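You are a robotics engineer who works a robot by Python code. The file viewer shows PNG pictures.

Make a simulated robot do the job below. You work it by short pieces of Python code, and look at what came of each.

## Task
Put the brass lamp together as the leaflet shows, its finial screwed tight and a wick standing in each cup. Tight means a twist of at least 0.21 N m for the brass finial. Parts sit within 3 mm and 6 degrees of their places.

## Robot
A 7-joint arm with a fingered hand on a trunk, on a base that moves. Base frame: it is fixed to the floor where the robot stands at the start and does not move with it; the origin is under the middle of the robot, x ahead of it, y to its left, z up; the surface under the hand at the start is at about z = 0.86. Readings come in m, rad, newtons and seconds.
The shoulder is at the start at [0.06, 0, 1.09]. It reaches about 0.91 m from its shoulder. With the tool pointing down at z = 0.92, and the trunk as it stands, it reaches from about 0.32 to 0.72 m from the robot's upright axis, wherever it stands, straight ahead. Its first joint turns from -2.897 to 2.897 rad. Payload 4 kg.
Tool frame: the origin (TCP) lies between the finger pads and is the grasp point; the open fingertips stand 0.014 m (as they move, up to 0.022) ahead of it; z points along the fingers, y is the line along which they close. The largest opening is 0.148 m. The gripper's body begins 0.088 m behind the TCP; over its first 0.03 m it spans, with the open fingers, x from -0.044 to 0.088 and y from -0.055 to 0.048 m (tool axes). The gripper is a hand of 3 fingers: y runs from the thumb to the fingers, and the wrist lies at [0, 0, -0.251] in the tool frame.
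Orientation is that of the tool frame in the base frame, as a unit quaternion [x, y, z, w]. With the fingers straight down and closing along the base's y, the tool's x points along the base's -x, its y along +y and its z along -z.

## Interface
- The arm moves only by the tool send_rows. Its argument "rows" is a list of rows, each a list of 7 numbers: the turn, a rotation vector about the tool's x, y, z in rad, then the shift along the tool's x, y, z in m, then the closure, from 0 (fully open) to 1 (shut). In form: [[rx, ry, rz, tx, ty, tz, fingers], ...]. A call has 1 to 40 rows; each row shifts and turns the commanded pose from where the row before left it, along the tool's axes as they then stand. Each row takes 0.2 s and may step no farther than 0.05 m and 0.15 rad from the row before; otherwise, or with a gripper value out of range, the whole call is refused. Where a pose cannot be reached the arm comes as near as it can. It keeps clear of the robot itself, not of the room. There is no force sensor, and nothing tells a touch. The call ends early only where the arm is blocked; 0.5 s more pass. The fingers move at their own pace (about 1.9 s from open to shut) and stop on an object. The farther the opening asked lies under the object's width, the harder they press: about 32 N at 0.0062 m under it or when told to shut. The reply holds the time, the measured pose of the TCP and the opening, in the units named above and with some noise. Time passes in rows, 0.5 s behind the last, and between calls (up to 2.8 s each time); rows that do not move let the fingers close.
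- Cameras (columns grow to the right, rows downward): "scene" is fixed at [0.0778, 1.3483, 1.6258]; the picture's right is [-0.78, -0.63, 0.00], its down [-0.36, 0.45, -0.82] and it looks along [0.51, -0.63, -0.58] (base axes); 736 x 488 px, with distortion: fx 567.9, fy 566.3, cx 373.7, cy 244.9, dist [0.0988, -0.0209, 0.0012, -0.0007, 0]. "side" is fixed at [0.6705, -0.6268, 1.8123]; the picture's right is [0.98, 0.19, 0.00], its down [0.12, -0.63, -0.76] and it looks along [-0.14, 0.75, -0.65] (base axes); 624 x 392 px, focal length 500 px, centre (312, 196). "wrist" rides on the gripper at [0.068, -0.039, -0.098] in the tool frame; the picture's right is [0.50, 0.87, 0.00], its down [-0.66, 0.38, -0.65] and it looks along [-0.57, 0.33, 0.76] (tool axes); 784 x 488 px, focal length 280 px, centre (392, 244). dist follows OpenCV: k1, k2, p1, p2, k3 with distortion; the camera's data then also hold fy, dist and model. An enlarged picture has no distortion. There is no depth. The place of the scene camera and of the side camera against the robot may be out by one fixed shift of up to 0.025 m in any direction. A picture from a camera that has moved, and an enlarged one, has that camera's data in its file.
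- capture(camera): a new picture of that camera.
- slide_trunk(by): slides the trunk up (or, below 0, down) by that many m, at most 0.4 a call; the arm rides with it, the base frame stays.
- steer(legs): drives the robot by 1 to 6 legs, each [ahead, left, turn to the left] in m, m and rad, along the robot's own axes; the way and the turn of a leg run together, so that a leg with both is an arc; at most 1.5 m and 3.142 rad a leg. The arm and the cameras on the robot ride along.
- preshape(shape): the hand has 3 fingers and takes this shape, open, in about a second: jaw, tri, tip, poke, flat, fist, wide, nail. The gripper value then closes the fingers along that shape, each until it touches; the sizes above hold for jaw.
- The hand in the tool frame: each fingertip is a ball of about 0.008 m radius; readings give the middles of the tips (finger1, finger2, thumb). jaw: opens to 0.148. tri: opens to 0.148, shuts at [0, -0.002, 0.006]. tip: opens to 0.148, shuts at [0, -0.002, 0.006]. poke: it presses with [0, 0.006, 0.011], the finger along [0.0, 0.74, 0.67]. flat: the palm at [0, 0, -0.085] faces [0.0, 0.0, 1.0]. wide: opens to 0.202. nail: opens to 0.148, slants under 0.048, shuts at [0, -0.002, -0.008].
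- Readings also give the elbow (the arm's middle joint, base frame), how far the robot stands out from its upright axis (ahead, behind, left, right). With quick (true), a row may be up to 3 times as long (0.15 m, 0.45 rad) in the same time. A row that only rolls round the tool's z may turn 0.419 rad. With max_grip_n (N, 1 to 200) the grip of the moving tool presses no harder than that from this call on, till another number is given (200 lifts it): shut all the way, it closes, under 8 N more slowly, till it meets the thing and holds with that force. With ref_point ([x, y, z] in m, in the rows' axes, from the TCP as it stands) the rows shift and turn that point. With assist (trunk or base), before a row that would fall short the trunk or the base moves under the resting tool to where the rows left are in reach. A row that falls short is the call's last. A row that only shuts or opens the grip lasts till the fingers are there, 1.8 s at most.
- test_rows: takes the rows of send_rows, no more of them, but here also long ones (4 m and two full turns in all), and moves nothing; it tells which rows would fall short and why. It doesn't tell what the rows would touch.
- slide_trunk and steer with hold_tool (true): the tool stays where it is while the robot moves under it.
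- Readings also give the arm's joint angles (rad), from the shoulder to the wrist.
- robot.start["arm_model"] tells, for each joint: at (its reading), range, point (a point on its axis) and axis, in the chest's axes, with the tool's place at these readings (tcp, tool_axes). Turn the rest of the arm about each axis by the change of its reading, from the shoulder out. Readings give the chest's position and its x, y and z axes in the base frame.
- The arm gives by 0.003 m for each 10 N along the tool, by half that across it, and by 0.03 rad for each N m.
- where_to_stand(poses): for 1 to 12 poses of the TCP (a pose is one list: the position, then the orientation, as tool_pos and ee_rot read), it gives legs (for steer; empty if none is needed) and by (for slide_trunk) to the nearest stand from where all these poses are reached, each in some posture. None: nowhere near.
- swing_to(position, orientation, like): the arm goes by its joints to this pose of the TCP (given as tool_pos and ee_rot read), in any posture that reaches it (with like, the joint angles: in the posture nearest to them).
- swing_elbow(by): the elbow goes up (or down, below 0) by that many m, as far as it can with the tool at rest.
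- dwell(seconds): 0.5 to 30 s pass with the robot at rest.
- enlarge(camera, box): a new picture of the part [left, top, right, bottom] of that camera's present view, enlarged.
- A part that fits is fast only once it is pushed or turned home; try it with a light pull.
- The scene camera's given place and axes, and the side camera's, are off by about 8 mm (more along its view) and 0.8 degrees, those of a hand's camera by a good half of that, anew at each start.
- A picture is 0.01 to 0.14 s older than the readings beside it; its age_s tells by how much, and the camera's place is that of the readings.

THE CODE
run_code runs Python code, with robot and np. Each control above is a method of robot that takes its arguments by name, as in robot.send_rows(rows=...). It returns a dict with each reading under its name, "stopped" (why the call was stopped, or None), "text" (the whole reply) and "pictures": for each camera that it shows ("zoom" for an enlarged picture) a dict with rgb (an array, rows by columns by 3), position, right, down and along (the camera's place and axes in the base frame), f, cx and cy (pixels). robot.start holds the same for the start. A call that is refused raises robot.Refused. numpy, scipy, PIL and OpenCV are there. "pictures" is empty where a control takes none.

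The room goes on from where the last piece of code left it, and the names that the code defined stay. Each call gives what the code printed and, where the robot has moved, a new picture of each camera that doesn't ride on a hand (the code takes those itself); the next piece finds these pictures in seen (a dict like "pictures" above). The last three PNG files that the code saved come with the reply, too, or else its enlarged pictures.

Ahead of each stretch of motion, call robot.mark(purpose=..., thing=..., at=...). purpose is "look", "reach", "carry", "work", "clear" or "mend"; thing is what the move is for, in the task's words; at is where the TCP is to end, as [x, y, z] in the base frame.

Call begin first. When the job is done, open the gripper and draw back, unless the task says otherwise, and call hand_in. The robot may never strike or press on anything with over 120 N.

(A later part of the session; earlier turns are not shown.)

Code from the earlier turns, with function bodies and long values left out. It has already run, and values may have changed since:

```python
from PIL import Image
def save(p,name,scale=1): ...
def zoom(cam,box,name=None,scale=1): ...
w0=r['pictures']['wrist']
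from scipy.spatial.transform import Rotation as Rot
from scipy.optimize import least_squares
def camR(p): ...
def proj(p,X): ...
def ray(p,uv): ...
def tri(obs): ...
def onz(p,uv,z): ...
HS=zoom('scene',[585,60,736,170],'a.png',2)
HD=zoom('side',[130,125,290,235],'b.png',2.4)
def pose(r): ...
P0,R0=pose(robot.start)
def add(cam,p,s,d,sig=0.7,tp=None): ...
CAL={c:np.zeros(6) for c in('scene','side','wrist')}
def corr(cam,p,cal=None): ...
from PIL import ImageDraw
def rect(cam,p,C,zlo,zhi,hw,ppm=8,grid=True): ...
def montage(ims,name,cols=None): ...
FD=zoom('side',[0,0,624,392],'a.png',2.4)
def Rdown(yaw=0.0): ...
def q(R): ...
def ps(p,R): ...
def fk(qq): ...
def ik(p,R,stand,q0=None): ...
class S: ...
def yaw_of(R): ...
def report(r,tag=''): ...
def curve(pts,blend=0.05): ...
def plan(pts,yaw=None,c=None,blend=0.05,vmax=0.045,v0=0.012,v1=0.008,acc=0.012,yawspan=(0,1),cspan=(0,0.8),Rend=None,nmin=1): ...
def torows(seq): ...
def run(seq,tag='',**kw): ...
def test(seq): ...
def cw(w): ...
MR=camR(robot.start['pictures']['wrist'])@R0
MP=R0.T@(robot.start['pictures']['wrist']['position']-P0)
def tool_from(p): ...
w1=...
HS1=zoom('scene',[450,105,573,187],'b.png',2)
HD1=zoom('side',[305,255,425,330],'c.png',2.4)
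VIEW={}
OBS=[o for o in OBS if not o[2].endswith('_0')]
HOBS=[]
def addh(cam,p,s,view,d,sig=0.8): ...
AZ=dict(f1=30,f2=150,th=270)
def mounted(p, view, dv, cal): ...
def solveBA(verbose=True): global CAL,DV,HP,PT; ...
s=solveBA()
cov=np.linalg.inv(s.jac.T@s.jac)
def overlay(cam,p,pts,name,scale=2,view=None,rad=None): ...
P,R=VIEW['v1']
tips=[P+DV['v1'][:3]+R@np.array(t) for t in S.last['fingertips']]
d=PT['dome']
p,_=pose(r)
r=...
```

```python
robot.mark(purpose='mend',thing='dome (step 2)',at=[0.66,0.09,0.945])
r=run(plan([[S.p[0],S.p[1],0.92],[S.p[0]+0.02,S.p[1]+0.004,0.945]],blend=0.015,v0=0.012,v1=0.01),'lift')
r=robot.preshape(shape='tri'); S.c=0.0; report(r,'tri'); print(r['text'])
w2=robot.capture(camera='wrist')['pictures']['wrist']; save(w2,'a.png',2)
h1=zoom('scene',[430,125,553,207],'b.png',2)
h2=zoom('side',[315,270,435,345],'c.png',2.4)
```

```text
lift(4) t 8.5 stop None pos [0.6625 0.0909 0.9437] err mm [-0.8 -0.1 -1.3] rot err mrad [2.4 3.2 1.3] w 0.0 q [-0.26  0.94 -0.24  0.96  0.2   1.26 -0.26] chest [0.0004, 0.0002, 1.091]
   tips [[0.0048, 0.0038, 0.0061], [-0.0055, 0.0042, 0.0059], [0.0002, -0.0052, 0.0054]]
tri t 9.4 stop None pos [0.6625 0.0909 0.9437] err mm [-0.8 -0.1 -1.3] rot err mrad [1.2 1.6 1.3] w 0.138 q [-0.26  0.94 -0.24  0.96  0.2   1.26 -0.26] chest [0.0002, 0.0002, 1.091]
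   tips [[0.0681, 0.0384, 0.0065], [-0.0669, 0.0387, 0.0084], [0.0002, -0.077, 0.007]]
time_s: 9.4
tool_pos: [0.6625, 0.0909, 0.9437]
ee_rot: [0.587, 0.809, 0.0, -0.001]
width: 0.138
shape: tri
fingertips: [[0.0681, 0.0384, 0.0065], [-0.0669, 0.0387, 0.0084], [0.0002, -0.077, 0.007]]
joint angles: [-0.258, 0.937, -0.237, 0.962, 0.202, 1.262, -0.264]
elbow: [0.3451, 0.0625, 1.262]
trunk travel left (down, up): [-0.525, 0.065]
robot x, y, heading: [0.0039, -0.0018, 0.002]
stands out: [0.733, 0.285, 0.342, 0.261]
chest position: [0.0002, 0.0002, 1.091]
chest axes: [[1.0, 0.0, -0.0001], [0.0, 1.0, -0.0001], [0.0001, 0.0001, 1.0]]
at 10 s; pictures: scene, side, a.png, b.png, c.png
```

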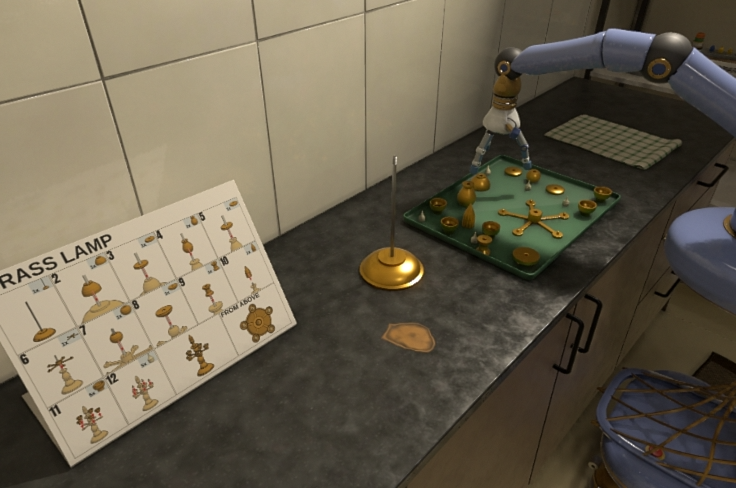

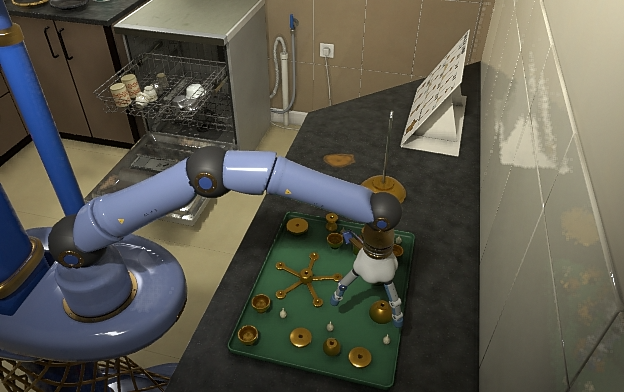

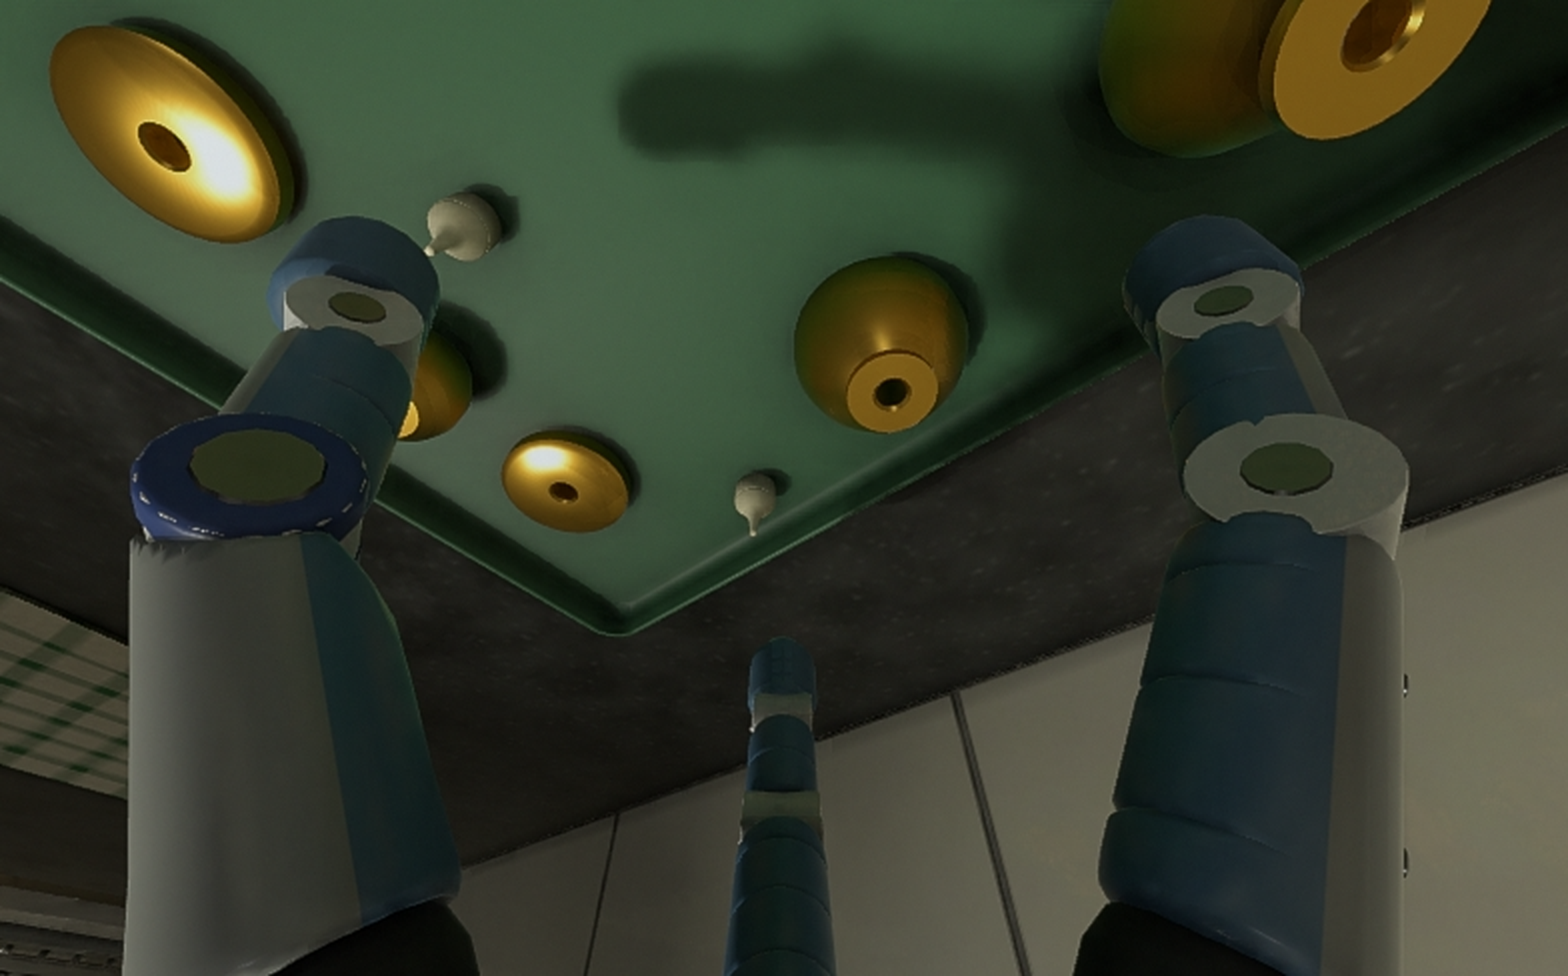

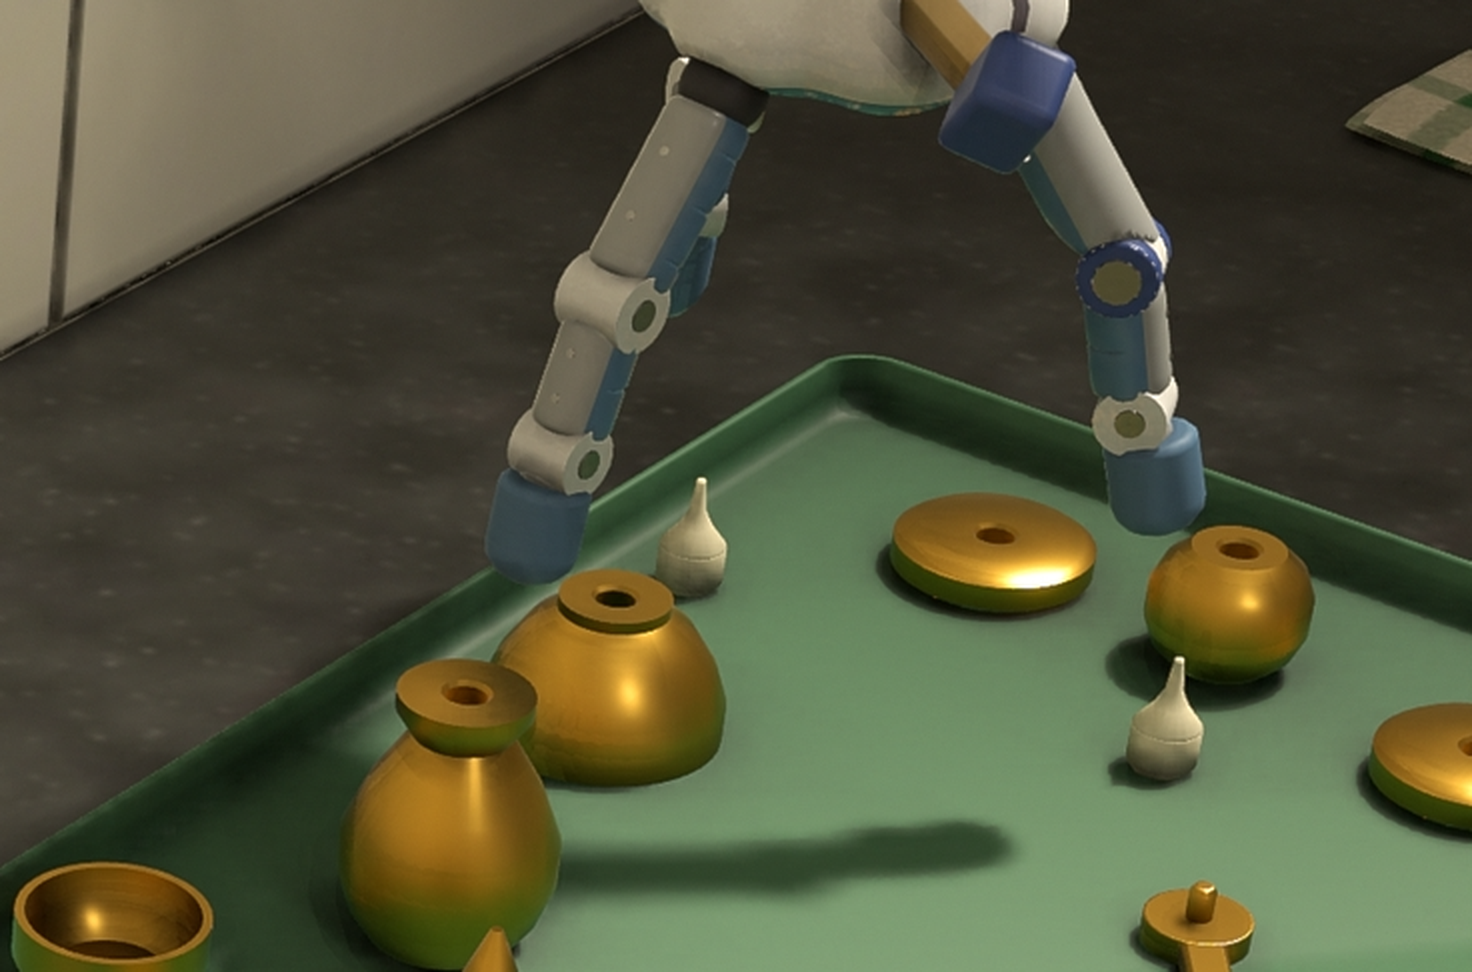

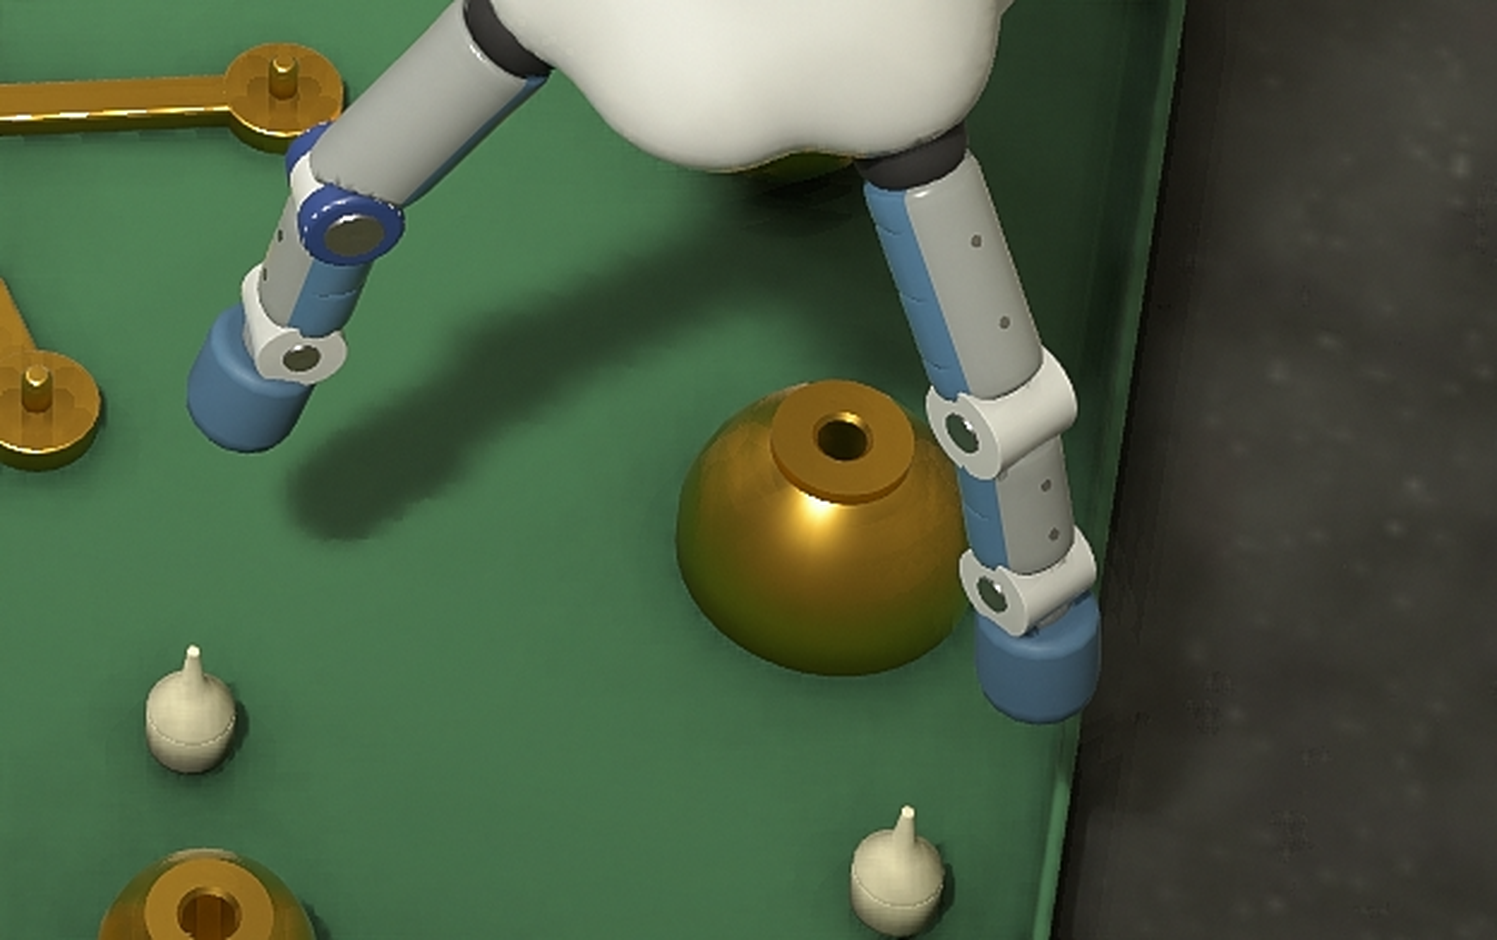

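```python
VIEW['v2']=tool_from(w2); print(VIEW['v2'][0], pose(S.last)[0])
VIEW['v2']=((pose(S.last)[0]+VIEW['v2'][0])/2,VIEW['v2'][1])
add('wrist',w2,2,dict(dome2=(892,394),ringB=(164,146),ringA=(564,492),wickD=(429,251),wickC=(753,533)),0.5,'v2')
add('scene',h1,2,dict(dome2=(616,597),wickC=(702,481),ringA=(995,533),ball=(1239,549),vase=(467,692),wickD=(1179,660)))
add('side',h2,2.4,dict(dome2=(843,437),wickD=(193,651),wickC=(908,812)))
addh('wrist',w2,2,'v2',{('th','d',1):(357,307),('th','m',1):(258,466),('f1','d',-1):(1223,300),('f1','m',-1):(1286,467)})
addh('scene',h1,2,'v2',{('th','d',1):(1129,424),('th','m',1):(1115,282),('f1','d',-1):(589,464),('f1','m',-1):(644,316)})
addh('side',h2,2.4,'v2',{('th','d',-1):(301,357),('th','m',-1):(355,234),('f2','d',1):(992,594),('f2','m',1):(962,433)})
s=solveBA()
fd=corr('side',FD)
print('tray corners',[np.round(onz(fd,np.array(uv)/2.4,0.880),3) for uv in[(688,507),(997,560),(942,930),(545,830)]])
```

```text
[0.66127844 0.09203813 0.94659542] [0.6625 0.0909 0.9437]
cost 26.79757238793489 375
scene [ 0.001  -0.0009 -0.0163  0.     -0.009  -0.0008]
side [-0.0039 -0.0167  0.0001 -0.0003  0.0029  0.0071]
wrist [-0.0002 -0.0001  0.0018 -0.0067 -0.0004  0.0005]
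v0 [0.2 0.1 0.1 0.6 0.4 0. ] [ 78.  -18.3  66.5 -50.3  77.7 -18.7  65.5 -50.3]
v1 [-0.8  0.1 -0.7  0.1  0.5  0.3] [ 57.6 -14.8  63.4 -48.2  50.5 -18.4  64.1 -49.7]
v2 [ 0.4 -0.2  0.4 -1.  -0.  -0. ] [ 77.5 -18.4  66.4 -50.3  74.2 -17.9  66.2 -51. ]
hw [0.00783568 0.00853949 0.00829467 0.00944531]
{'ball': [0.5918, -0.0084, 0.897], 'cupA': [0.7058, 0.2927, 0.8959], 'cupB': [0.6352, 0.35, 0.8958], 'cupC': [0.5492, 0.3045, 0.8958], 'cupD': [0.4134, 0.0691, 0.8957], 'cupE': [0.4093, -0.0196, 0.8958], 'dish': [0.439, 0.3449, 0.8862], 'dome': [0.6447, 0.0872, 0.9009], 'dome2': [0.6894, 0.1104, 0.901], 'finial': [0.6136, 0.2966, 0.9292], 'hub': [0.4981, 0.1772, 0.8931], 'pin1': [0.5736, 0.1962, 0.8806], 'pin2': [0.5033, 0.2547, 0.8806], 'pin3': [0.4257, 0.2057, 0.8806], 'pin4': [0.4484, 0.1172, 0.8807], 'pin5': [0.5397, 0.1113, 0.8807], 'ringA': [0.6547, -0.0151, 0.8772], 'ringB': [0.5203, 0.0088, 0.8771], 'rodbot': [0.6533, 0.5557, 0.903], 'rodsh': [0.6533, 0.5557, 1.1259], 'rodtop': [0.6533, 0.5557, 1.144], 'spool': [0.5285, 0.3744, 0.9052], 'vase': [0.6706, 0.2127, 0.9272], 'wickA': [0.714, 0.3515, 0.895], 'wickB': [0.5647, 0.3517, 0.895], 'wickC': [0.7076, 0.0368, 0.895], 'wickD': [0.5803, 0.0456, 0.895], 'wickE': [0.4686, 0.0605, 0.895]}
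res wrist pin5 [0.2 1.2]
res wrist pin1 [-0.   1.9]
res wrist pin3 [-0.3  1.4]
res scene v1 ('f1', 'd', -1) [-1.2  0.2]
tray corners [array([0.396, 0.401, 0.88 ]), array([0.757, 0.382, 0.88 ]), array([ 0.727, -0.075,  0.88 ]), array([ 0.37 , -0.048,  0.88 ])]
at 10 s; pictures: none, as the robot has not moved
```

```python
d=PT['dome2']
robot.mark(purpose='mend',thing='dome (step 2)',at=[float(d[0]),float(d[1]),0.8825])
seq=plan([[d[0],d[1],0.925],[d[0],d[1],0.8825]],yaw=np.radians(-90),c=cw(0.068),blend=0.015,vmax=0.012,v0=0.008,v1=0.004,acc=0.004,yawspan=(0,0.55),cspan=(0,0.2))
for s_ in seq: print(np.round(s_[0],4),round(s_[2],2))
r=run(seq,'down')
wz=zoom('wrist',[242,130,542,317],'a.png',2)
h1=zoom('scene',[425,135,548,217],'b.png',2)
```

```text
[0.6695 0.0956 0.9402] 0.34
[0.677  0.1012 0.9345] 0.54
[0.6841 0.1065 0.9278] 0.54
[0.6885 0.1097 0.9183] 0.54
[0.6894 0.1104 0.9074] 0.54
[0.6894 0.1104 0.8964] 0.54
[0.6894 0.1104 0.8878] 0.54
[0.6894 0.1104 0.8825] 0.54
down(8) t 11.7 stop None pos [0.6886 0.1099 0.8799] err mm [-0.8 -0.5 -2.6] rot err mrad [-0.   2.8 -1.4] w 0.0638 q [-0.27  1.15 -0.27  0.75  0.26  1.26  0.08] chest [0.0002, 0.0002, 1.091]
   tips [[0.0316, 0.0194, 0.0046], [-0.0323, 0.0196, 0.0047], [-0.0001, -0.0402, 0.0047]]
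at 12 s; pictures: scene, side, a.png, b.png
```

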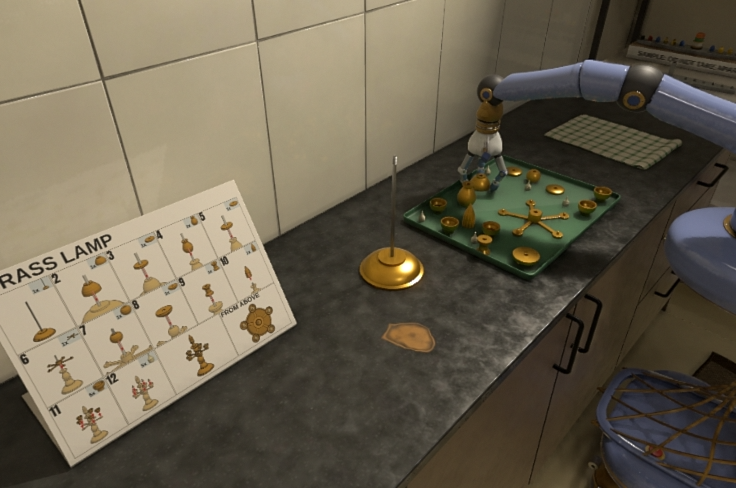

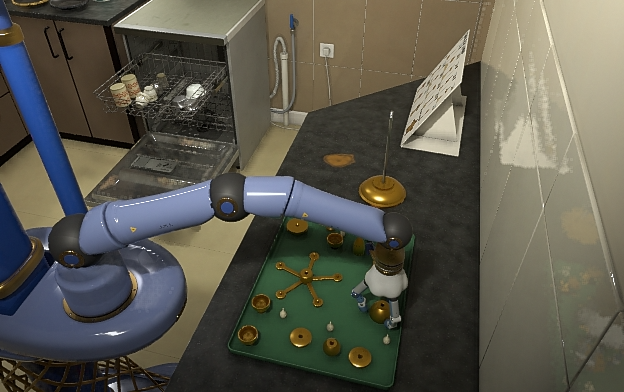

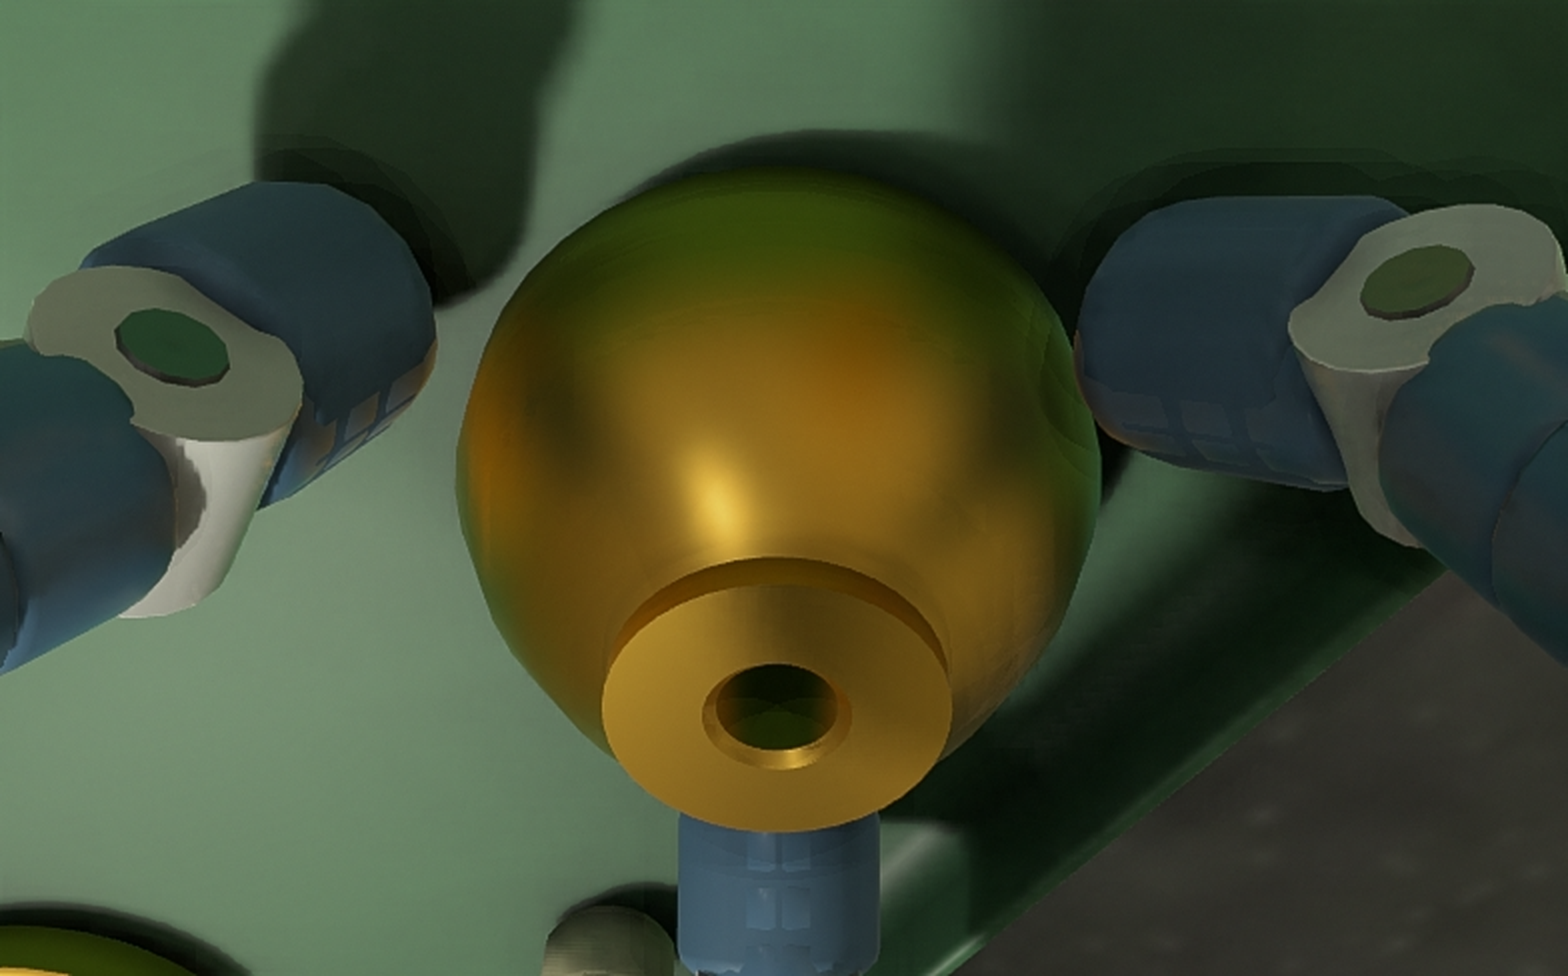

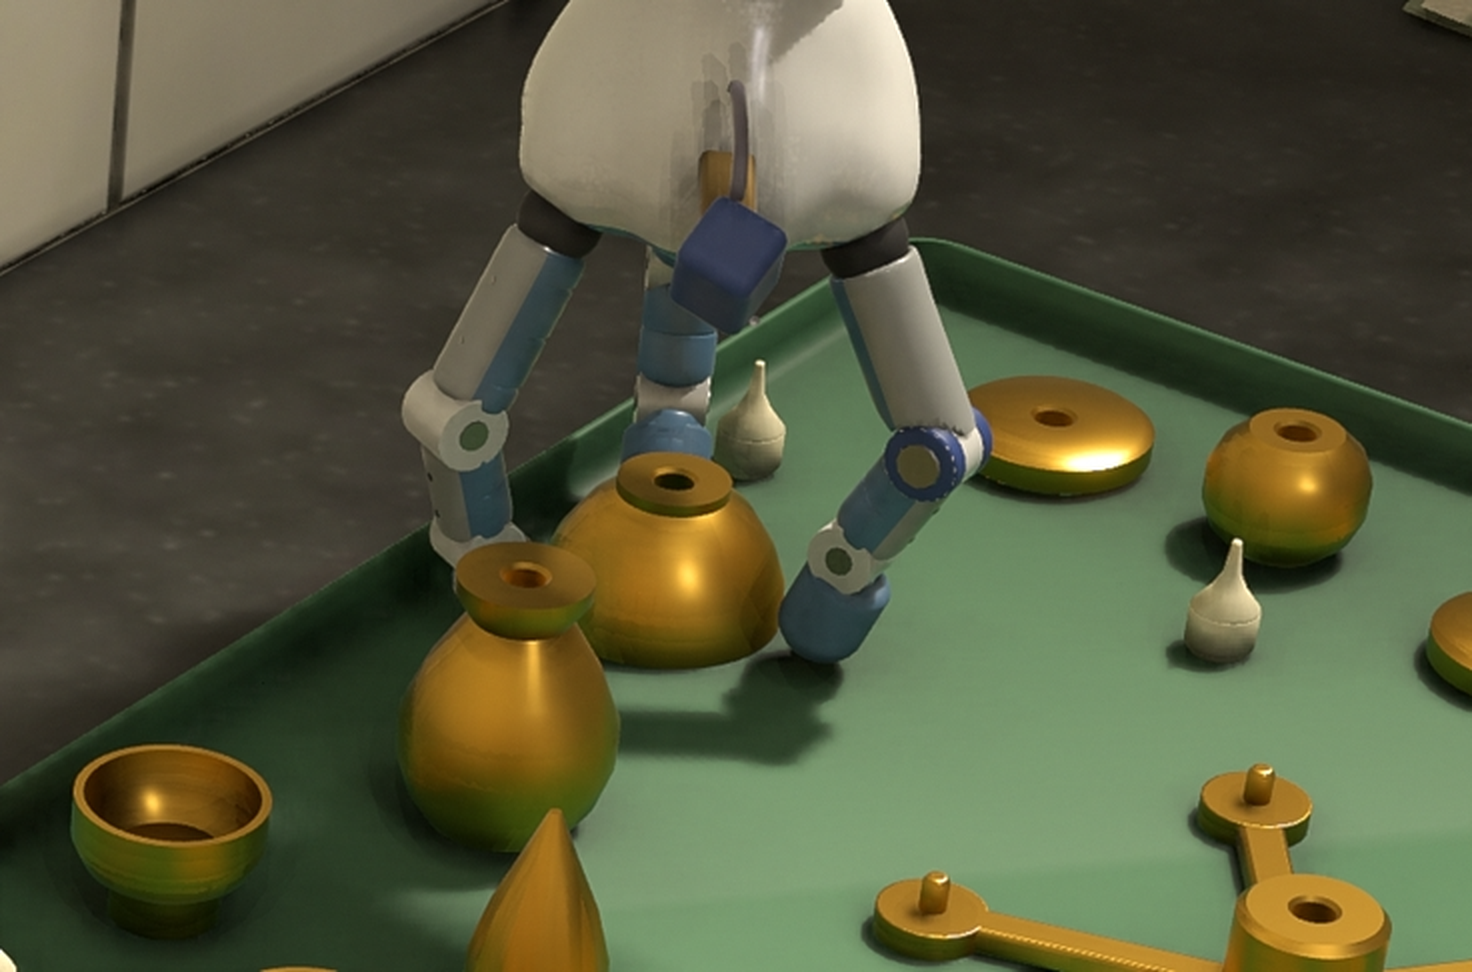

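```python
r=run([(S.p,S.R,cw(0.052))],'close',max_grip_n=12)
wz=zoom('wrist',[242,130,542,317],'a.png',2)
h1=zoom('scene',[425,135,548,217],'b.png',2)
```

```text
close(1) t 12.8 stop None pos [0.6885 0.1099 0.8803] err mm [-0.9 -0.5 -2.2] rot err mrad [-0.   2.8 -1.4] w 0.0519 q [-0.27  1.15 -0.27  0.75  0.26  1.26  0.08] chest [0.0001, 0.0002, 1.0911]
   tips [[0.0304, 0.0172, 0.0059], [-0.0288, 0.0174, 0.0061], [0.0003, -0.0337, 0.0058]]
at 13 s; pictures: scene, side, a.png, b.png
```

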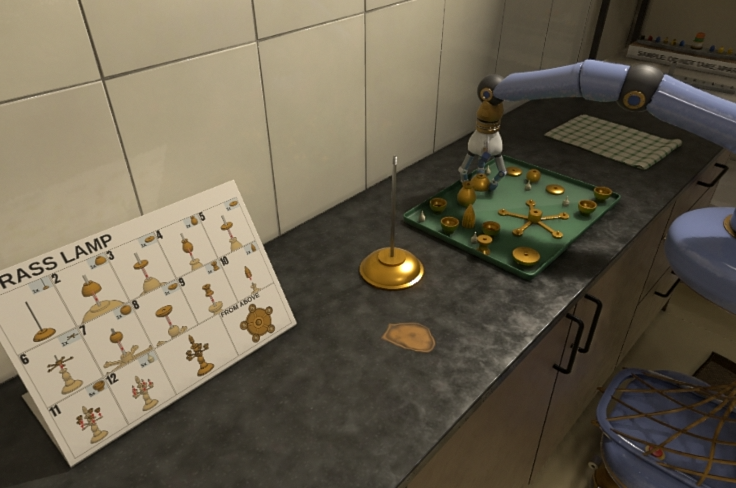

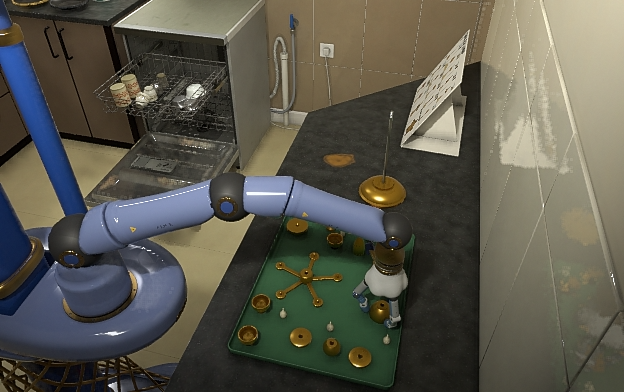

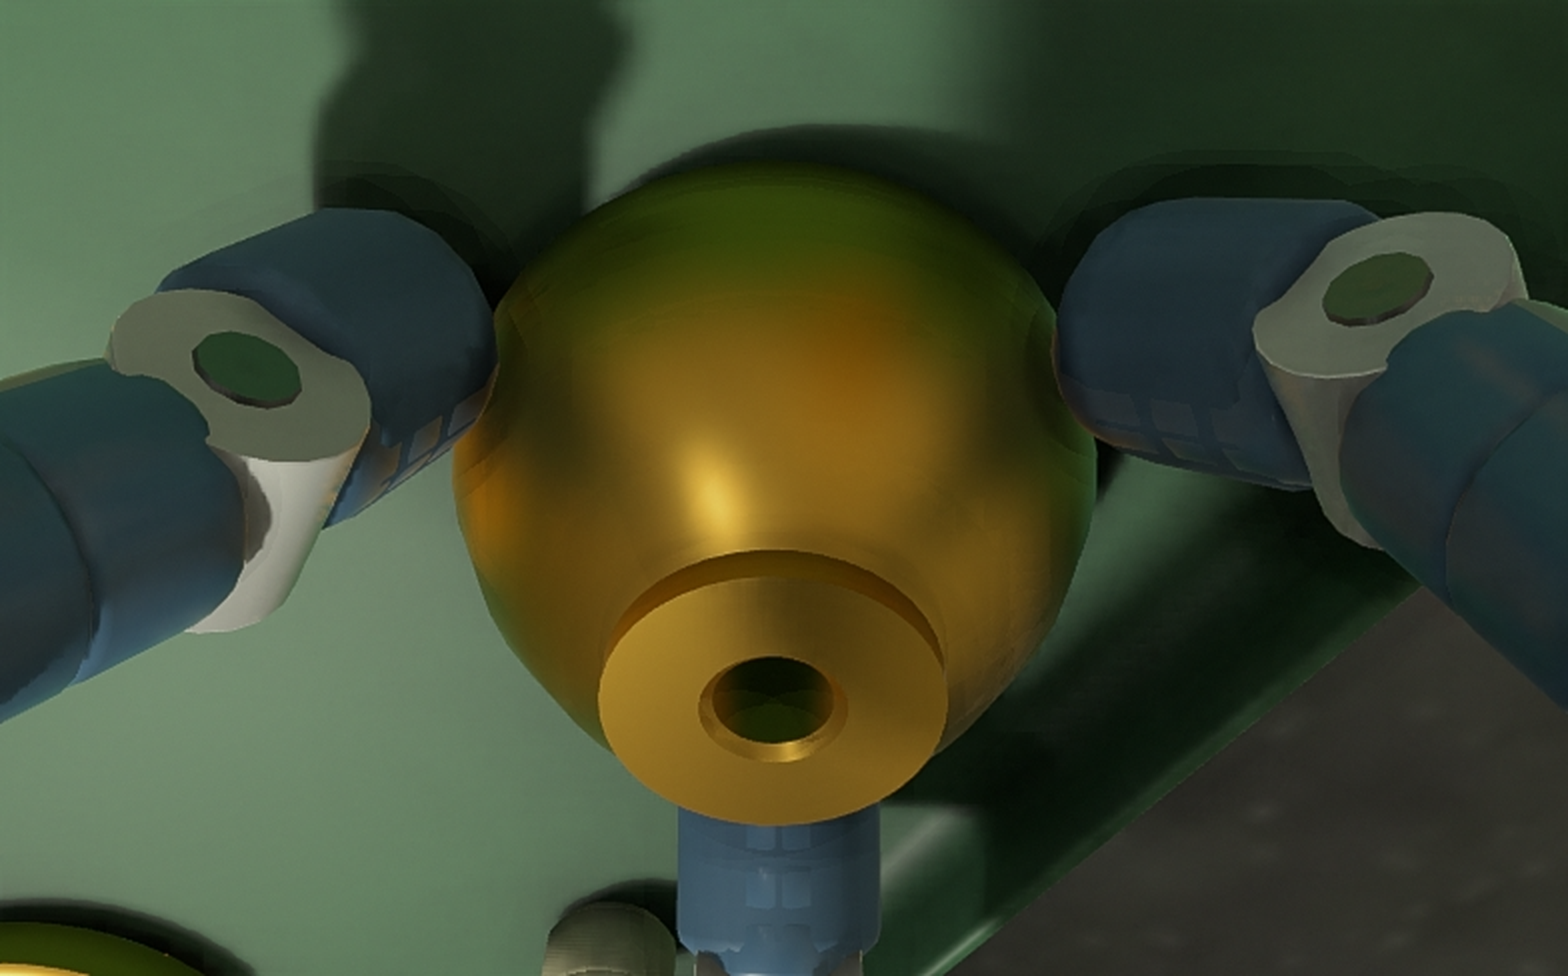

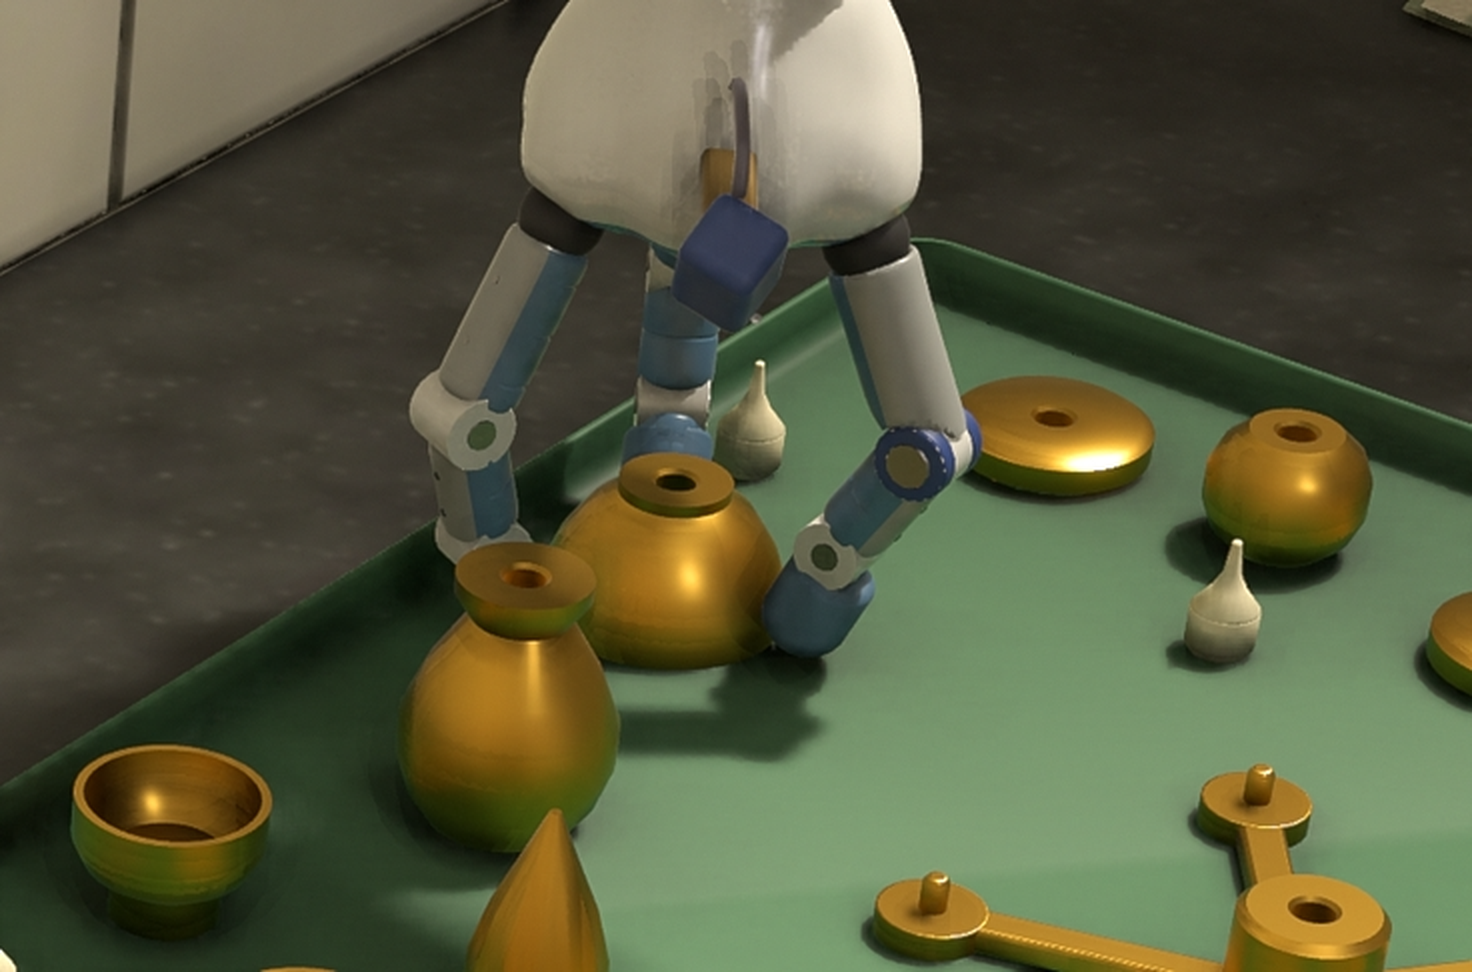

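```python
r=run([(S.p,S.R,cw(0.0485))],'firm',max_grip_n=12)
wz=zoom('wrist',[242,130,542,317],'a.png',1.3)
tp=np.array(r['fingertips'])
if r['width']>0.047 and abs(tp[2,1])>0.030:
    robot.mark(purpose='carry',thing='dome (step 2)',at=[0.653,0.556,1.08])
    r=robot.slide_trunk(by=0.064); S.p=S.p+[0,0,0.064]; report(r,'trunk')
    wz2=zoom('wrist',[242,130,542,317],'b.png',1.3)
    h1=zoom('scene',[425,115,548,197],'c.png',2)
```

```text
firm(1) t 13.7 stop None pos [0.6885 0.1099 0.8802] err mm [-0.9 -0.5 -2.3] rot err mrad [-0.   2.8 -1.4] w 0.0495 q [-0.27  1.15 -0.27  0.75  0.26  1.26  0.08] chest [0.0002, 0.0002, 1.091]
   tips [[0.0282, 0.0164, 0.006], [-0.028, 0.0158, 0.0055], [0.0003, -0.0319, 0.0063]]
trunk t 15.0 stop None pos [0.6903 0.111  0.9455] err mm [ 0.9  0.6 -1. ] rot err mrad [-0.   2.8 -1.4] w 0.0476 q [-0.27  1.15 -0.28  0.75  0.27  1.27  0.08] chest [-0.0003, 0.0008, 1.1531]
   tips [[0.0282, 0.0164, 0.006], [-0.0272, 0.0166, 0.0063], [0.0003, -0.0319, 0.0063]]
at 15 s; pictures: scene, side, a.png, b.png, c.png
```

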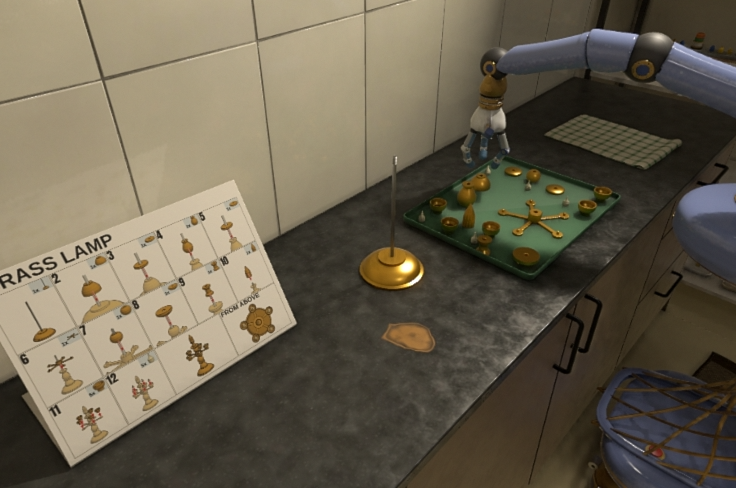

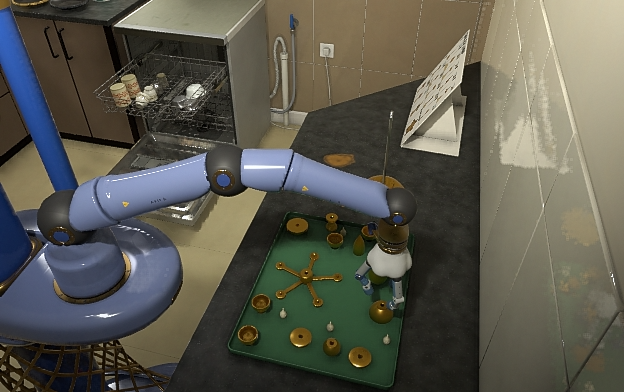

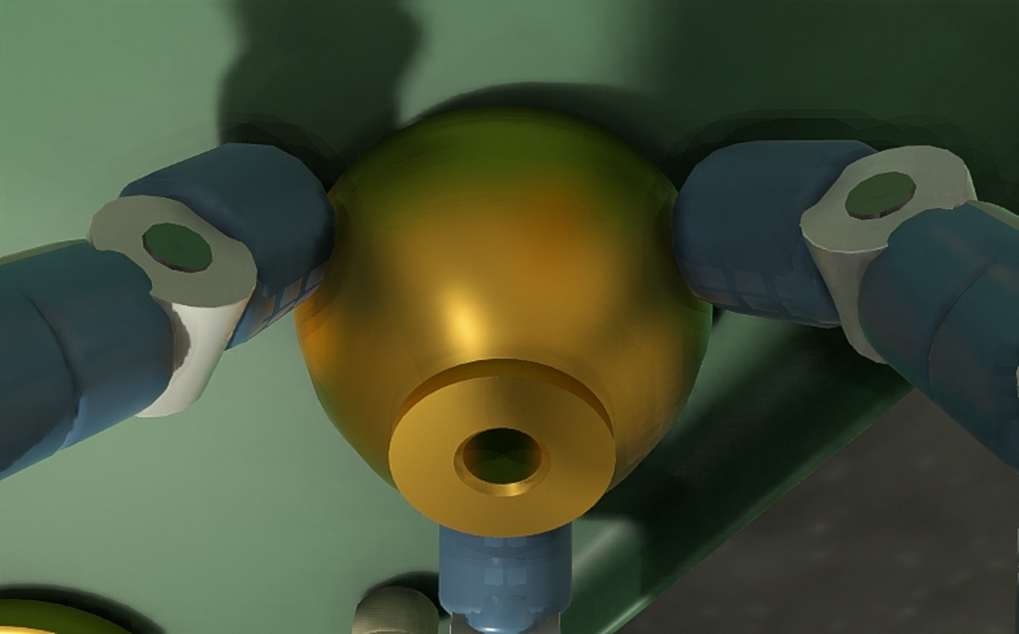

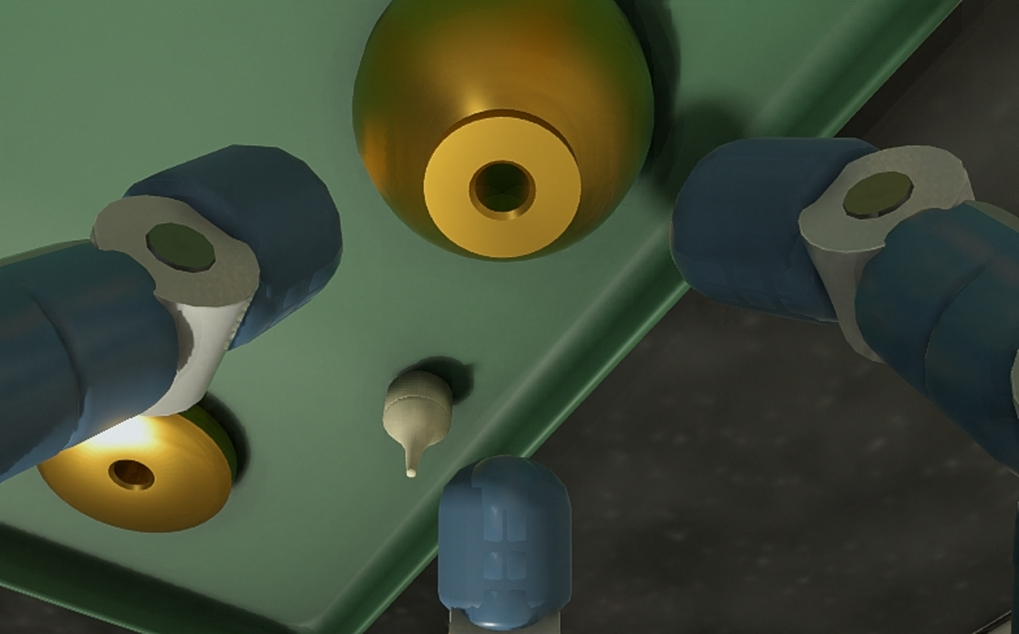

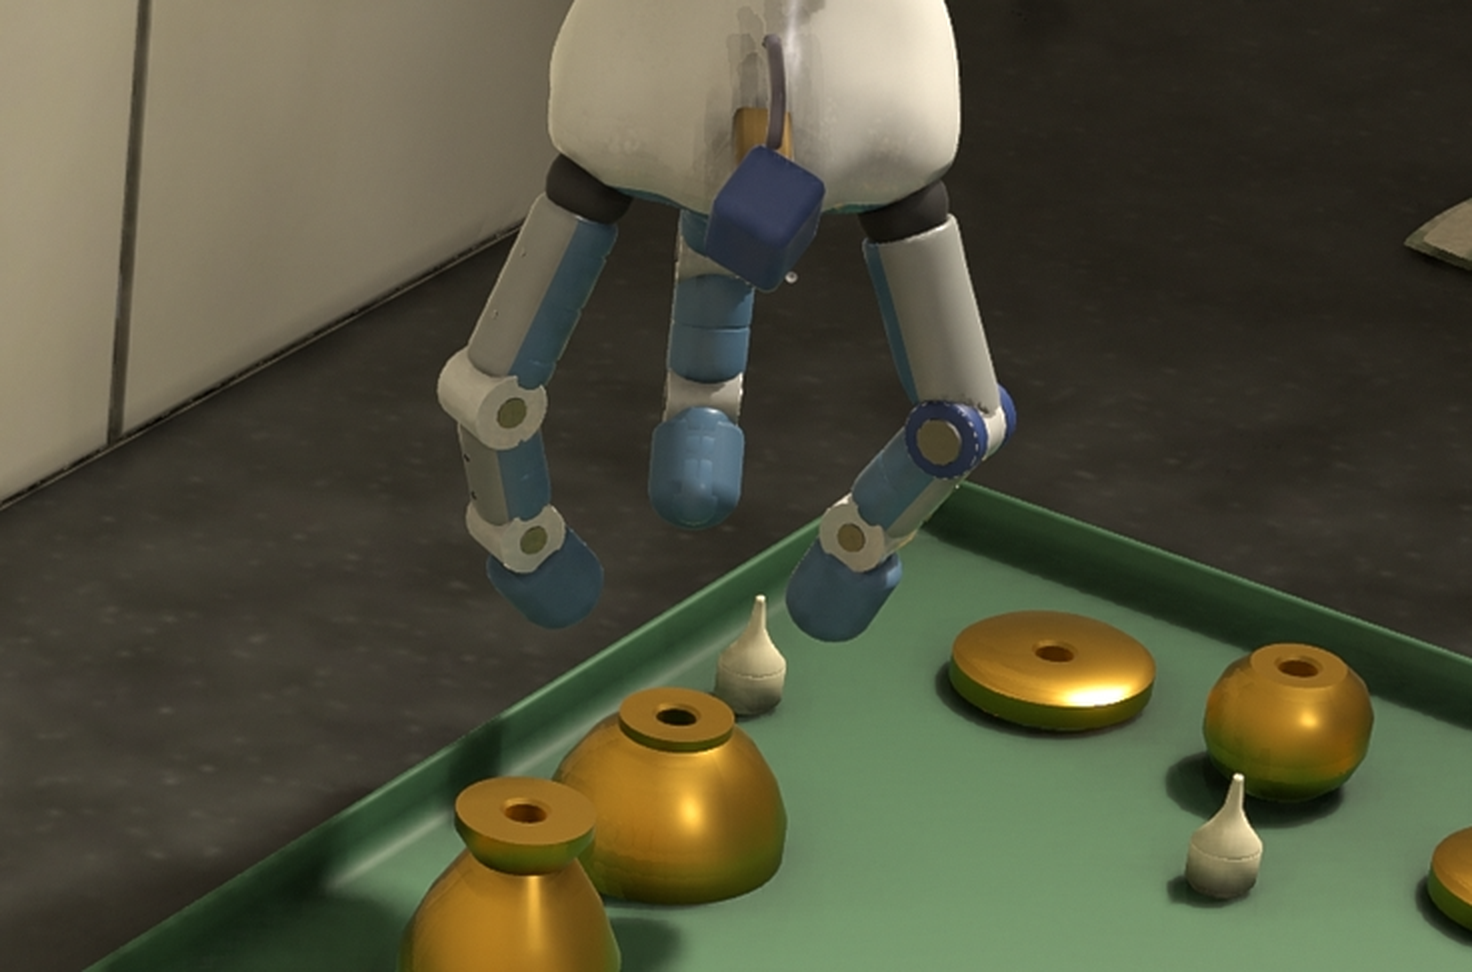

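```python
def wcam(p):
    # wrist picture expressed in the tool frame
    q_=dict(p); q_['position']=MP.copy(); q_['right'],q_['down'],q_['along']=MR
    return corr('wrist',q_)
def circ3(t):
    t=np.array(t)[:,:2]; A=2*(t[1:]-t[0]); b=(t[1:]**2).sum(1)-(t[0]**2).sum(); c=np.linalg.solve(A,b); return c,np.linalg.norm(t[0]-c)
print('dome top in tool, at grasp',onz(wcam(wz),np.array((502,459))/1.3,-(0.901-0.8812)),' now',onz(wcam(wz2),np.array((502,189))/1.3,0.9455-0.901))
print('dome',onz(corr('scene',h1),np.array((677,715))/2,0.901))
d=PT['dome2']
robot.mark(purpose='mend',thing='dome (step 2)',at=[float(d[0]),float(d[1]),0.881])
r=run(plan([[d[0]-0.0003,d[1],0.8812]],c=cw(0.068),vmax=0.014,v0=0.008,v1=0.004,acc=0.004,cspan=(0,0.15)),'down')
wz=zoom('wrist',[242,130,542,317],'a.png',1.3)
r=run([(S.p,S.R,cw(0.045))],'close',max_grip_n=200)
wz2=zoom('wrist',[242,130,542,317],'b.png',1.3)
h1=zoom('scene',[425,135,548,217],'c.png',2)
```

```text
dome top in tool, at grasp [ 0.00101465 -0.00026047 -0.0198    ]  now [-2.61761515e-04 -6.51526939e-05  4.45000000e-02]
dome [0.68890448 0.11010706 0.901     ]
down(6) t 16.8 stop None pos [0.6889 0.1125 0.8798] err mm [-0.2  2.1 -1.4] rot err mrad [-0.   2.8 -1.4] w 0.0669 q [-0.27  1.24 -0.26  0.77  0.28  1.16  0.07] chest [-0.0003, 0.0007, 1.1531]
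   tips [[0.036, 0.0213, 0.0064], [-0.0351, 0.0212, 0.0062], [-0.0002, -0.0417, 0.0059]]
close(1) t 18.1 stop None pos [0.6888 0.1106 0.8818] err mm [-0.3  0.2  0.6] rot err mrad [-0.   2.8 -1.4] w 0.05 q [-0.27  1.24 -0.26  0.77  0.27  1.16  0.07] chest [-0.0004, 0.0007, 1.1531]
   tips [[0.026, 0.0165, 0.0048], [-0.0279, 0.0164, 0.005], [-0.0002, -0.0305, 0.0054]]
at 18 s; pictures: scene, side, a.png, b.png, c.png
```

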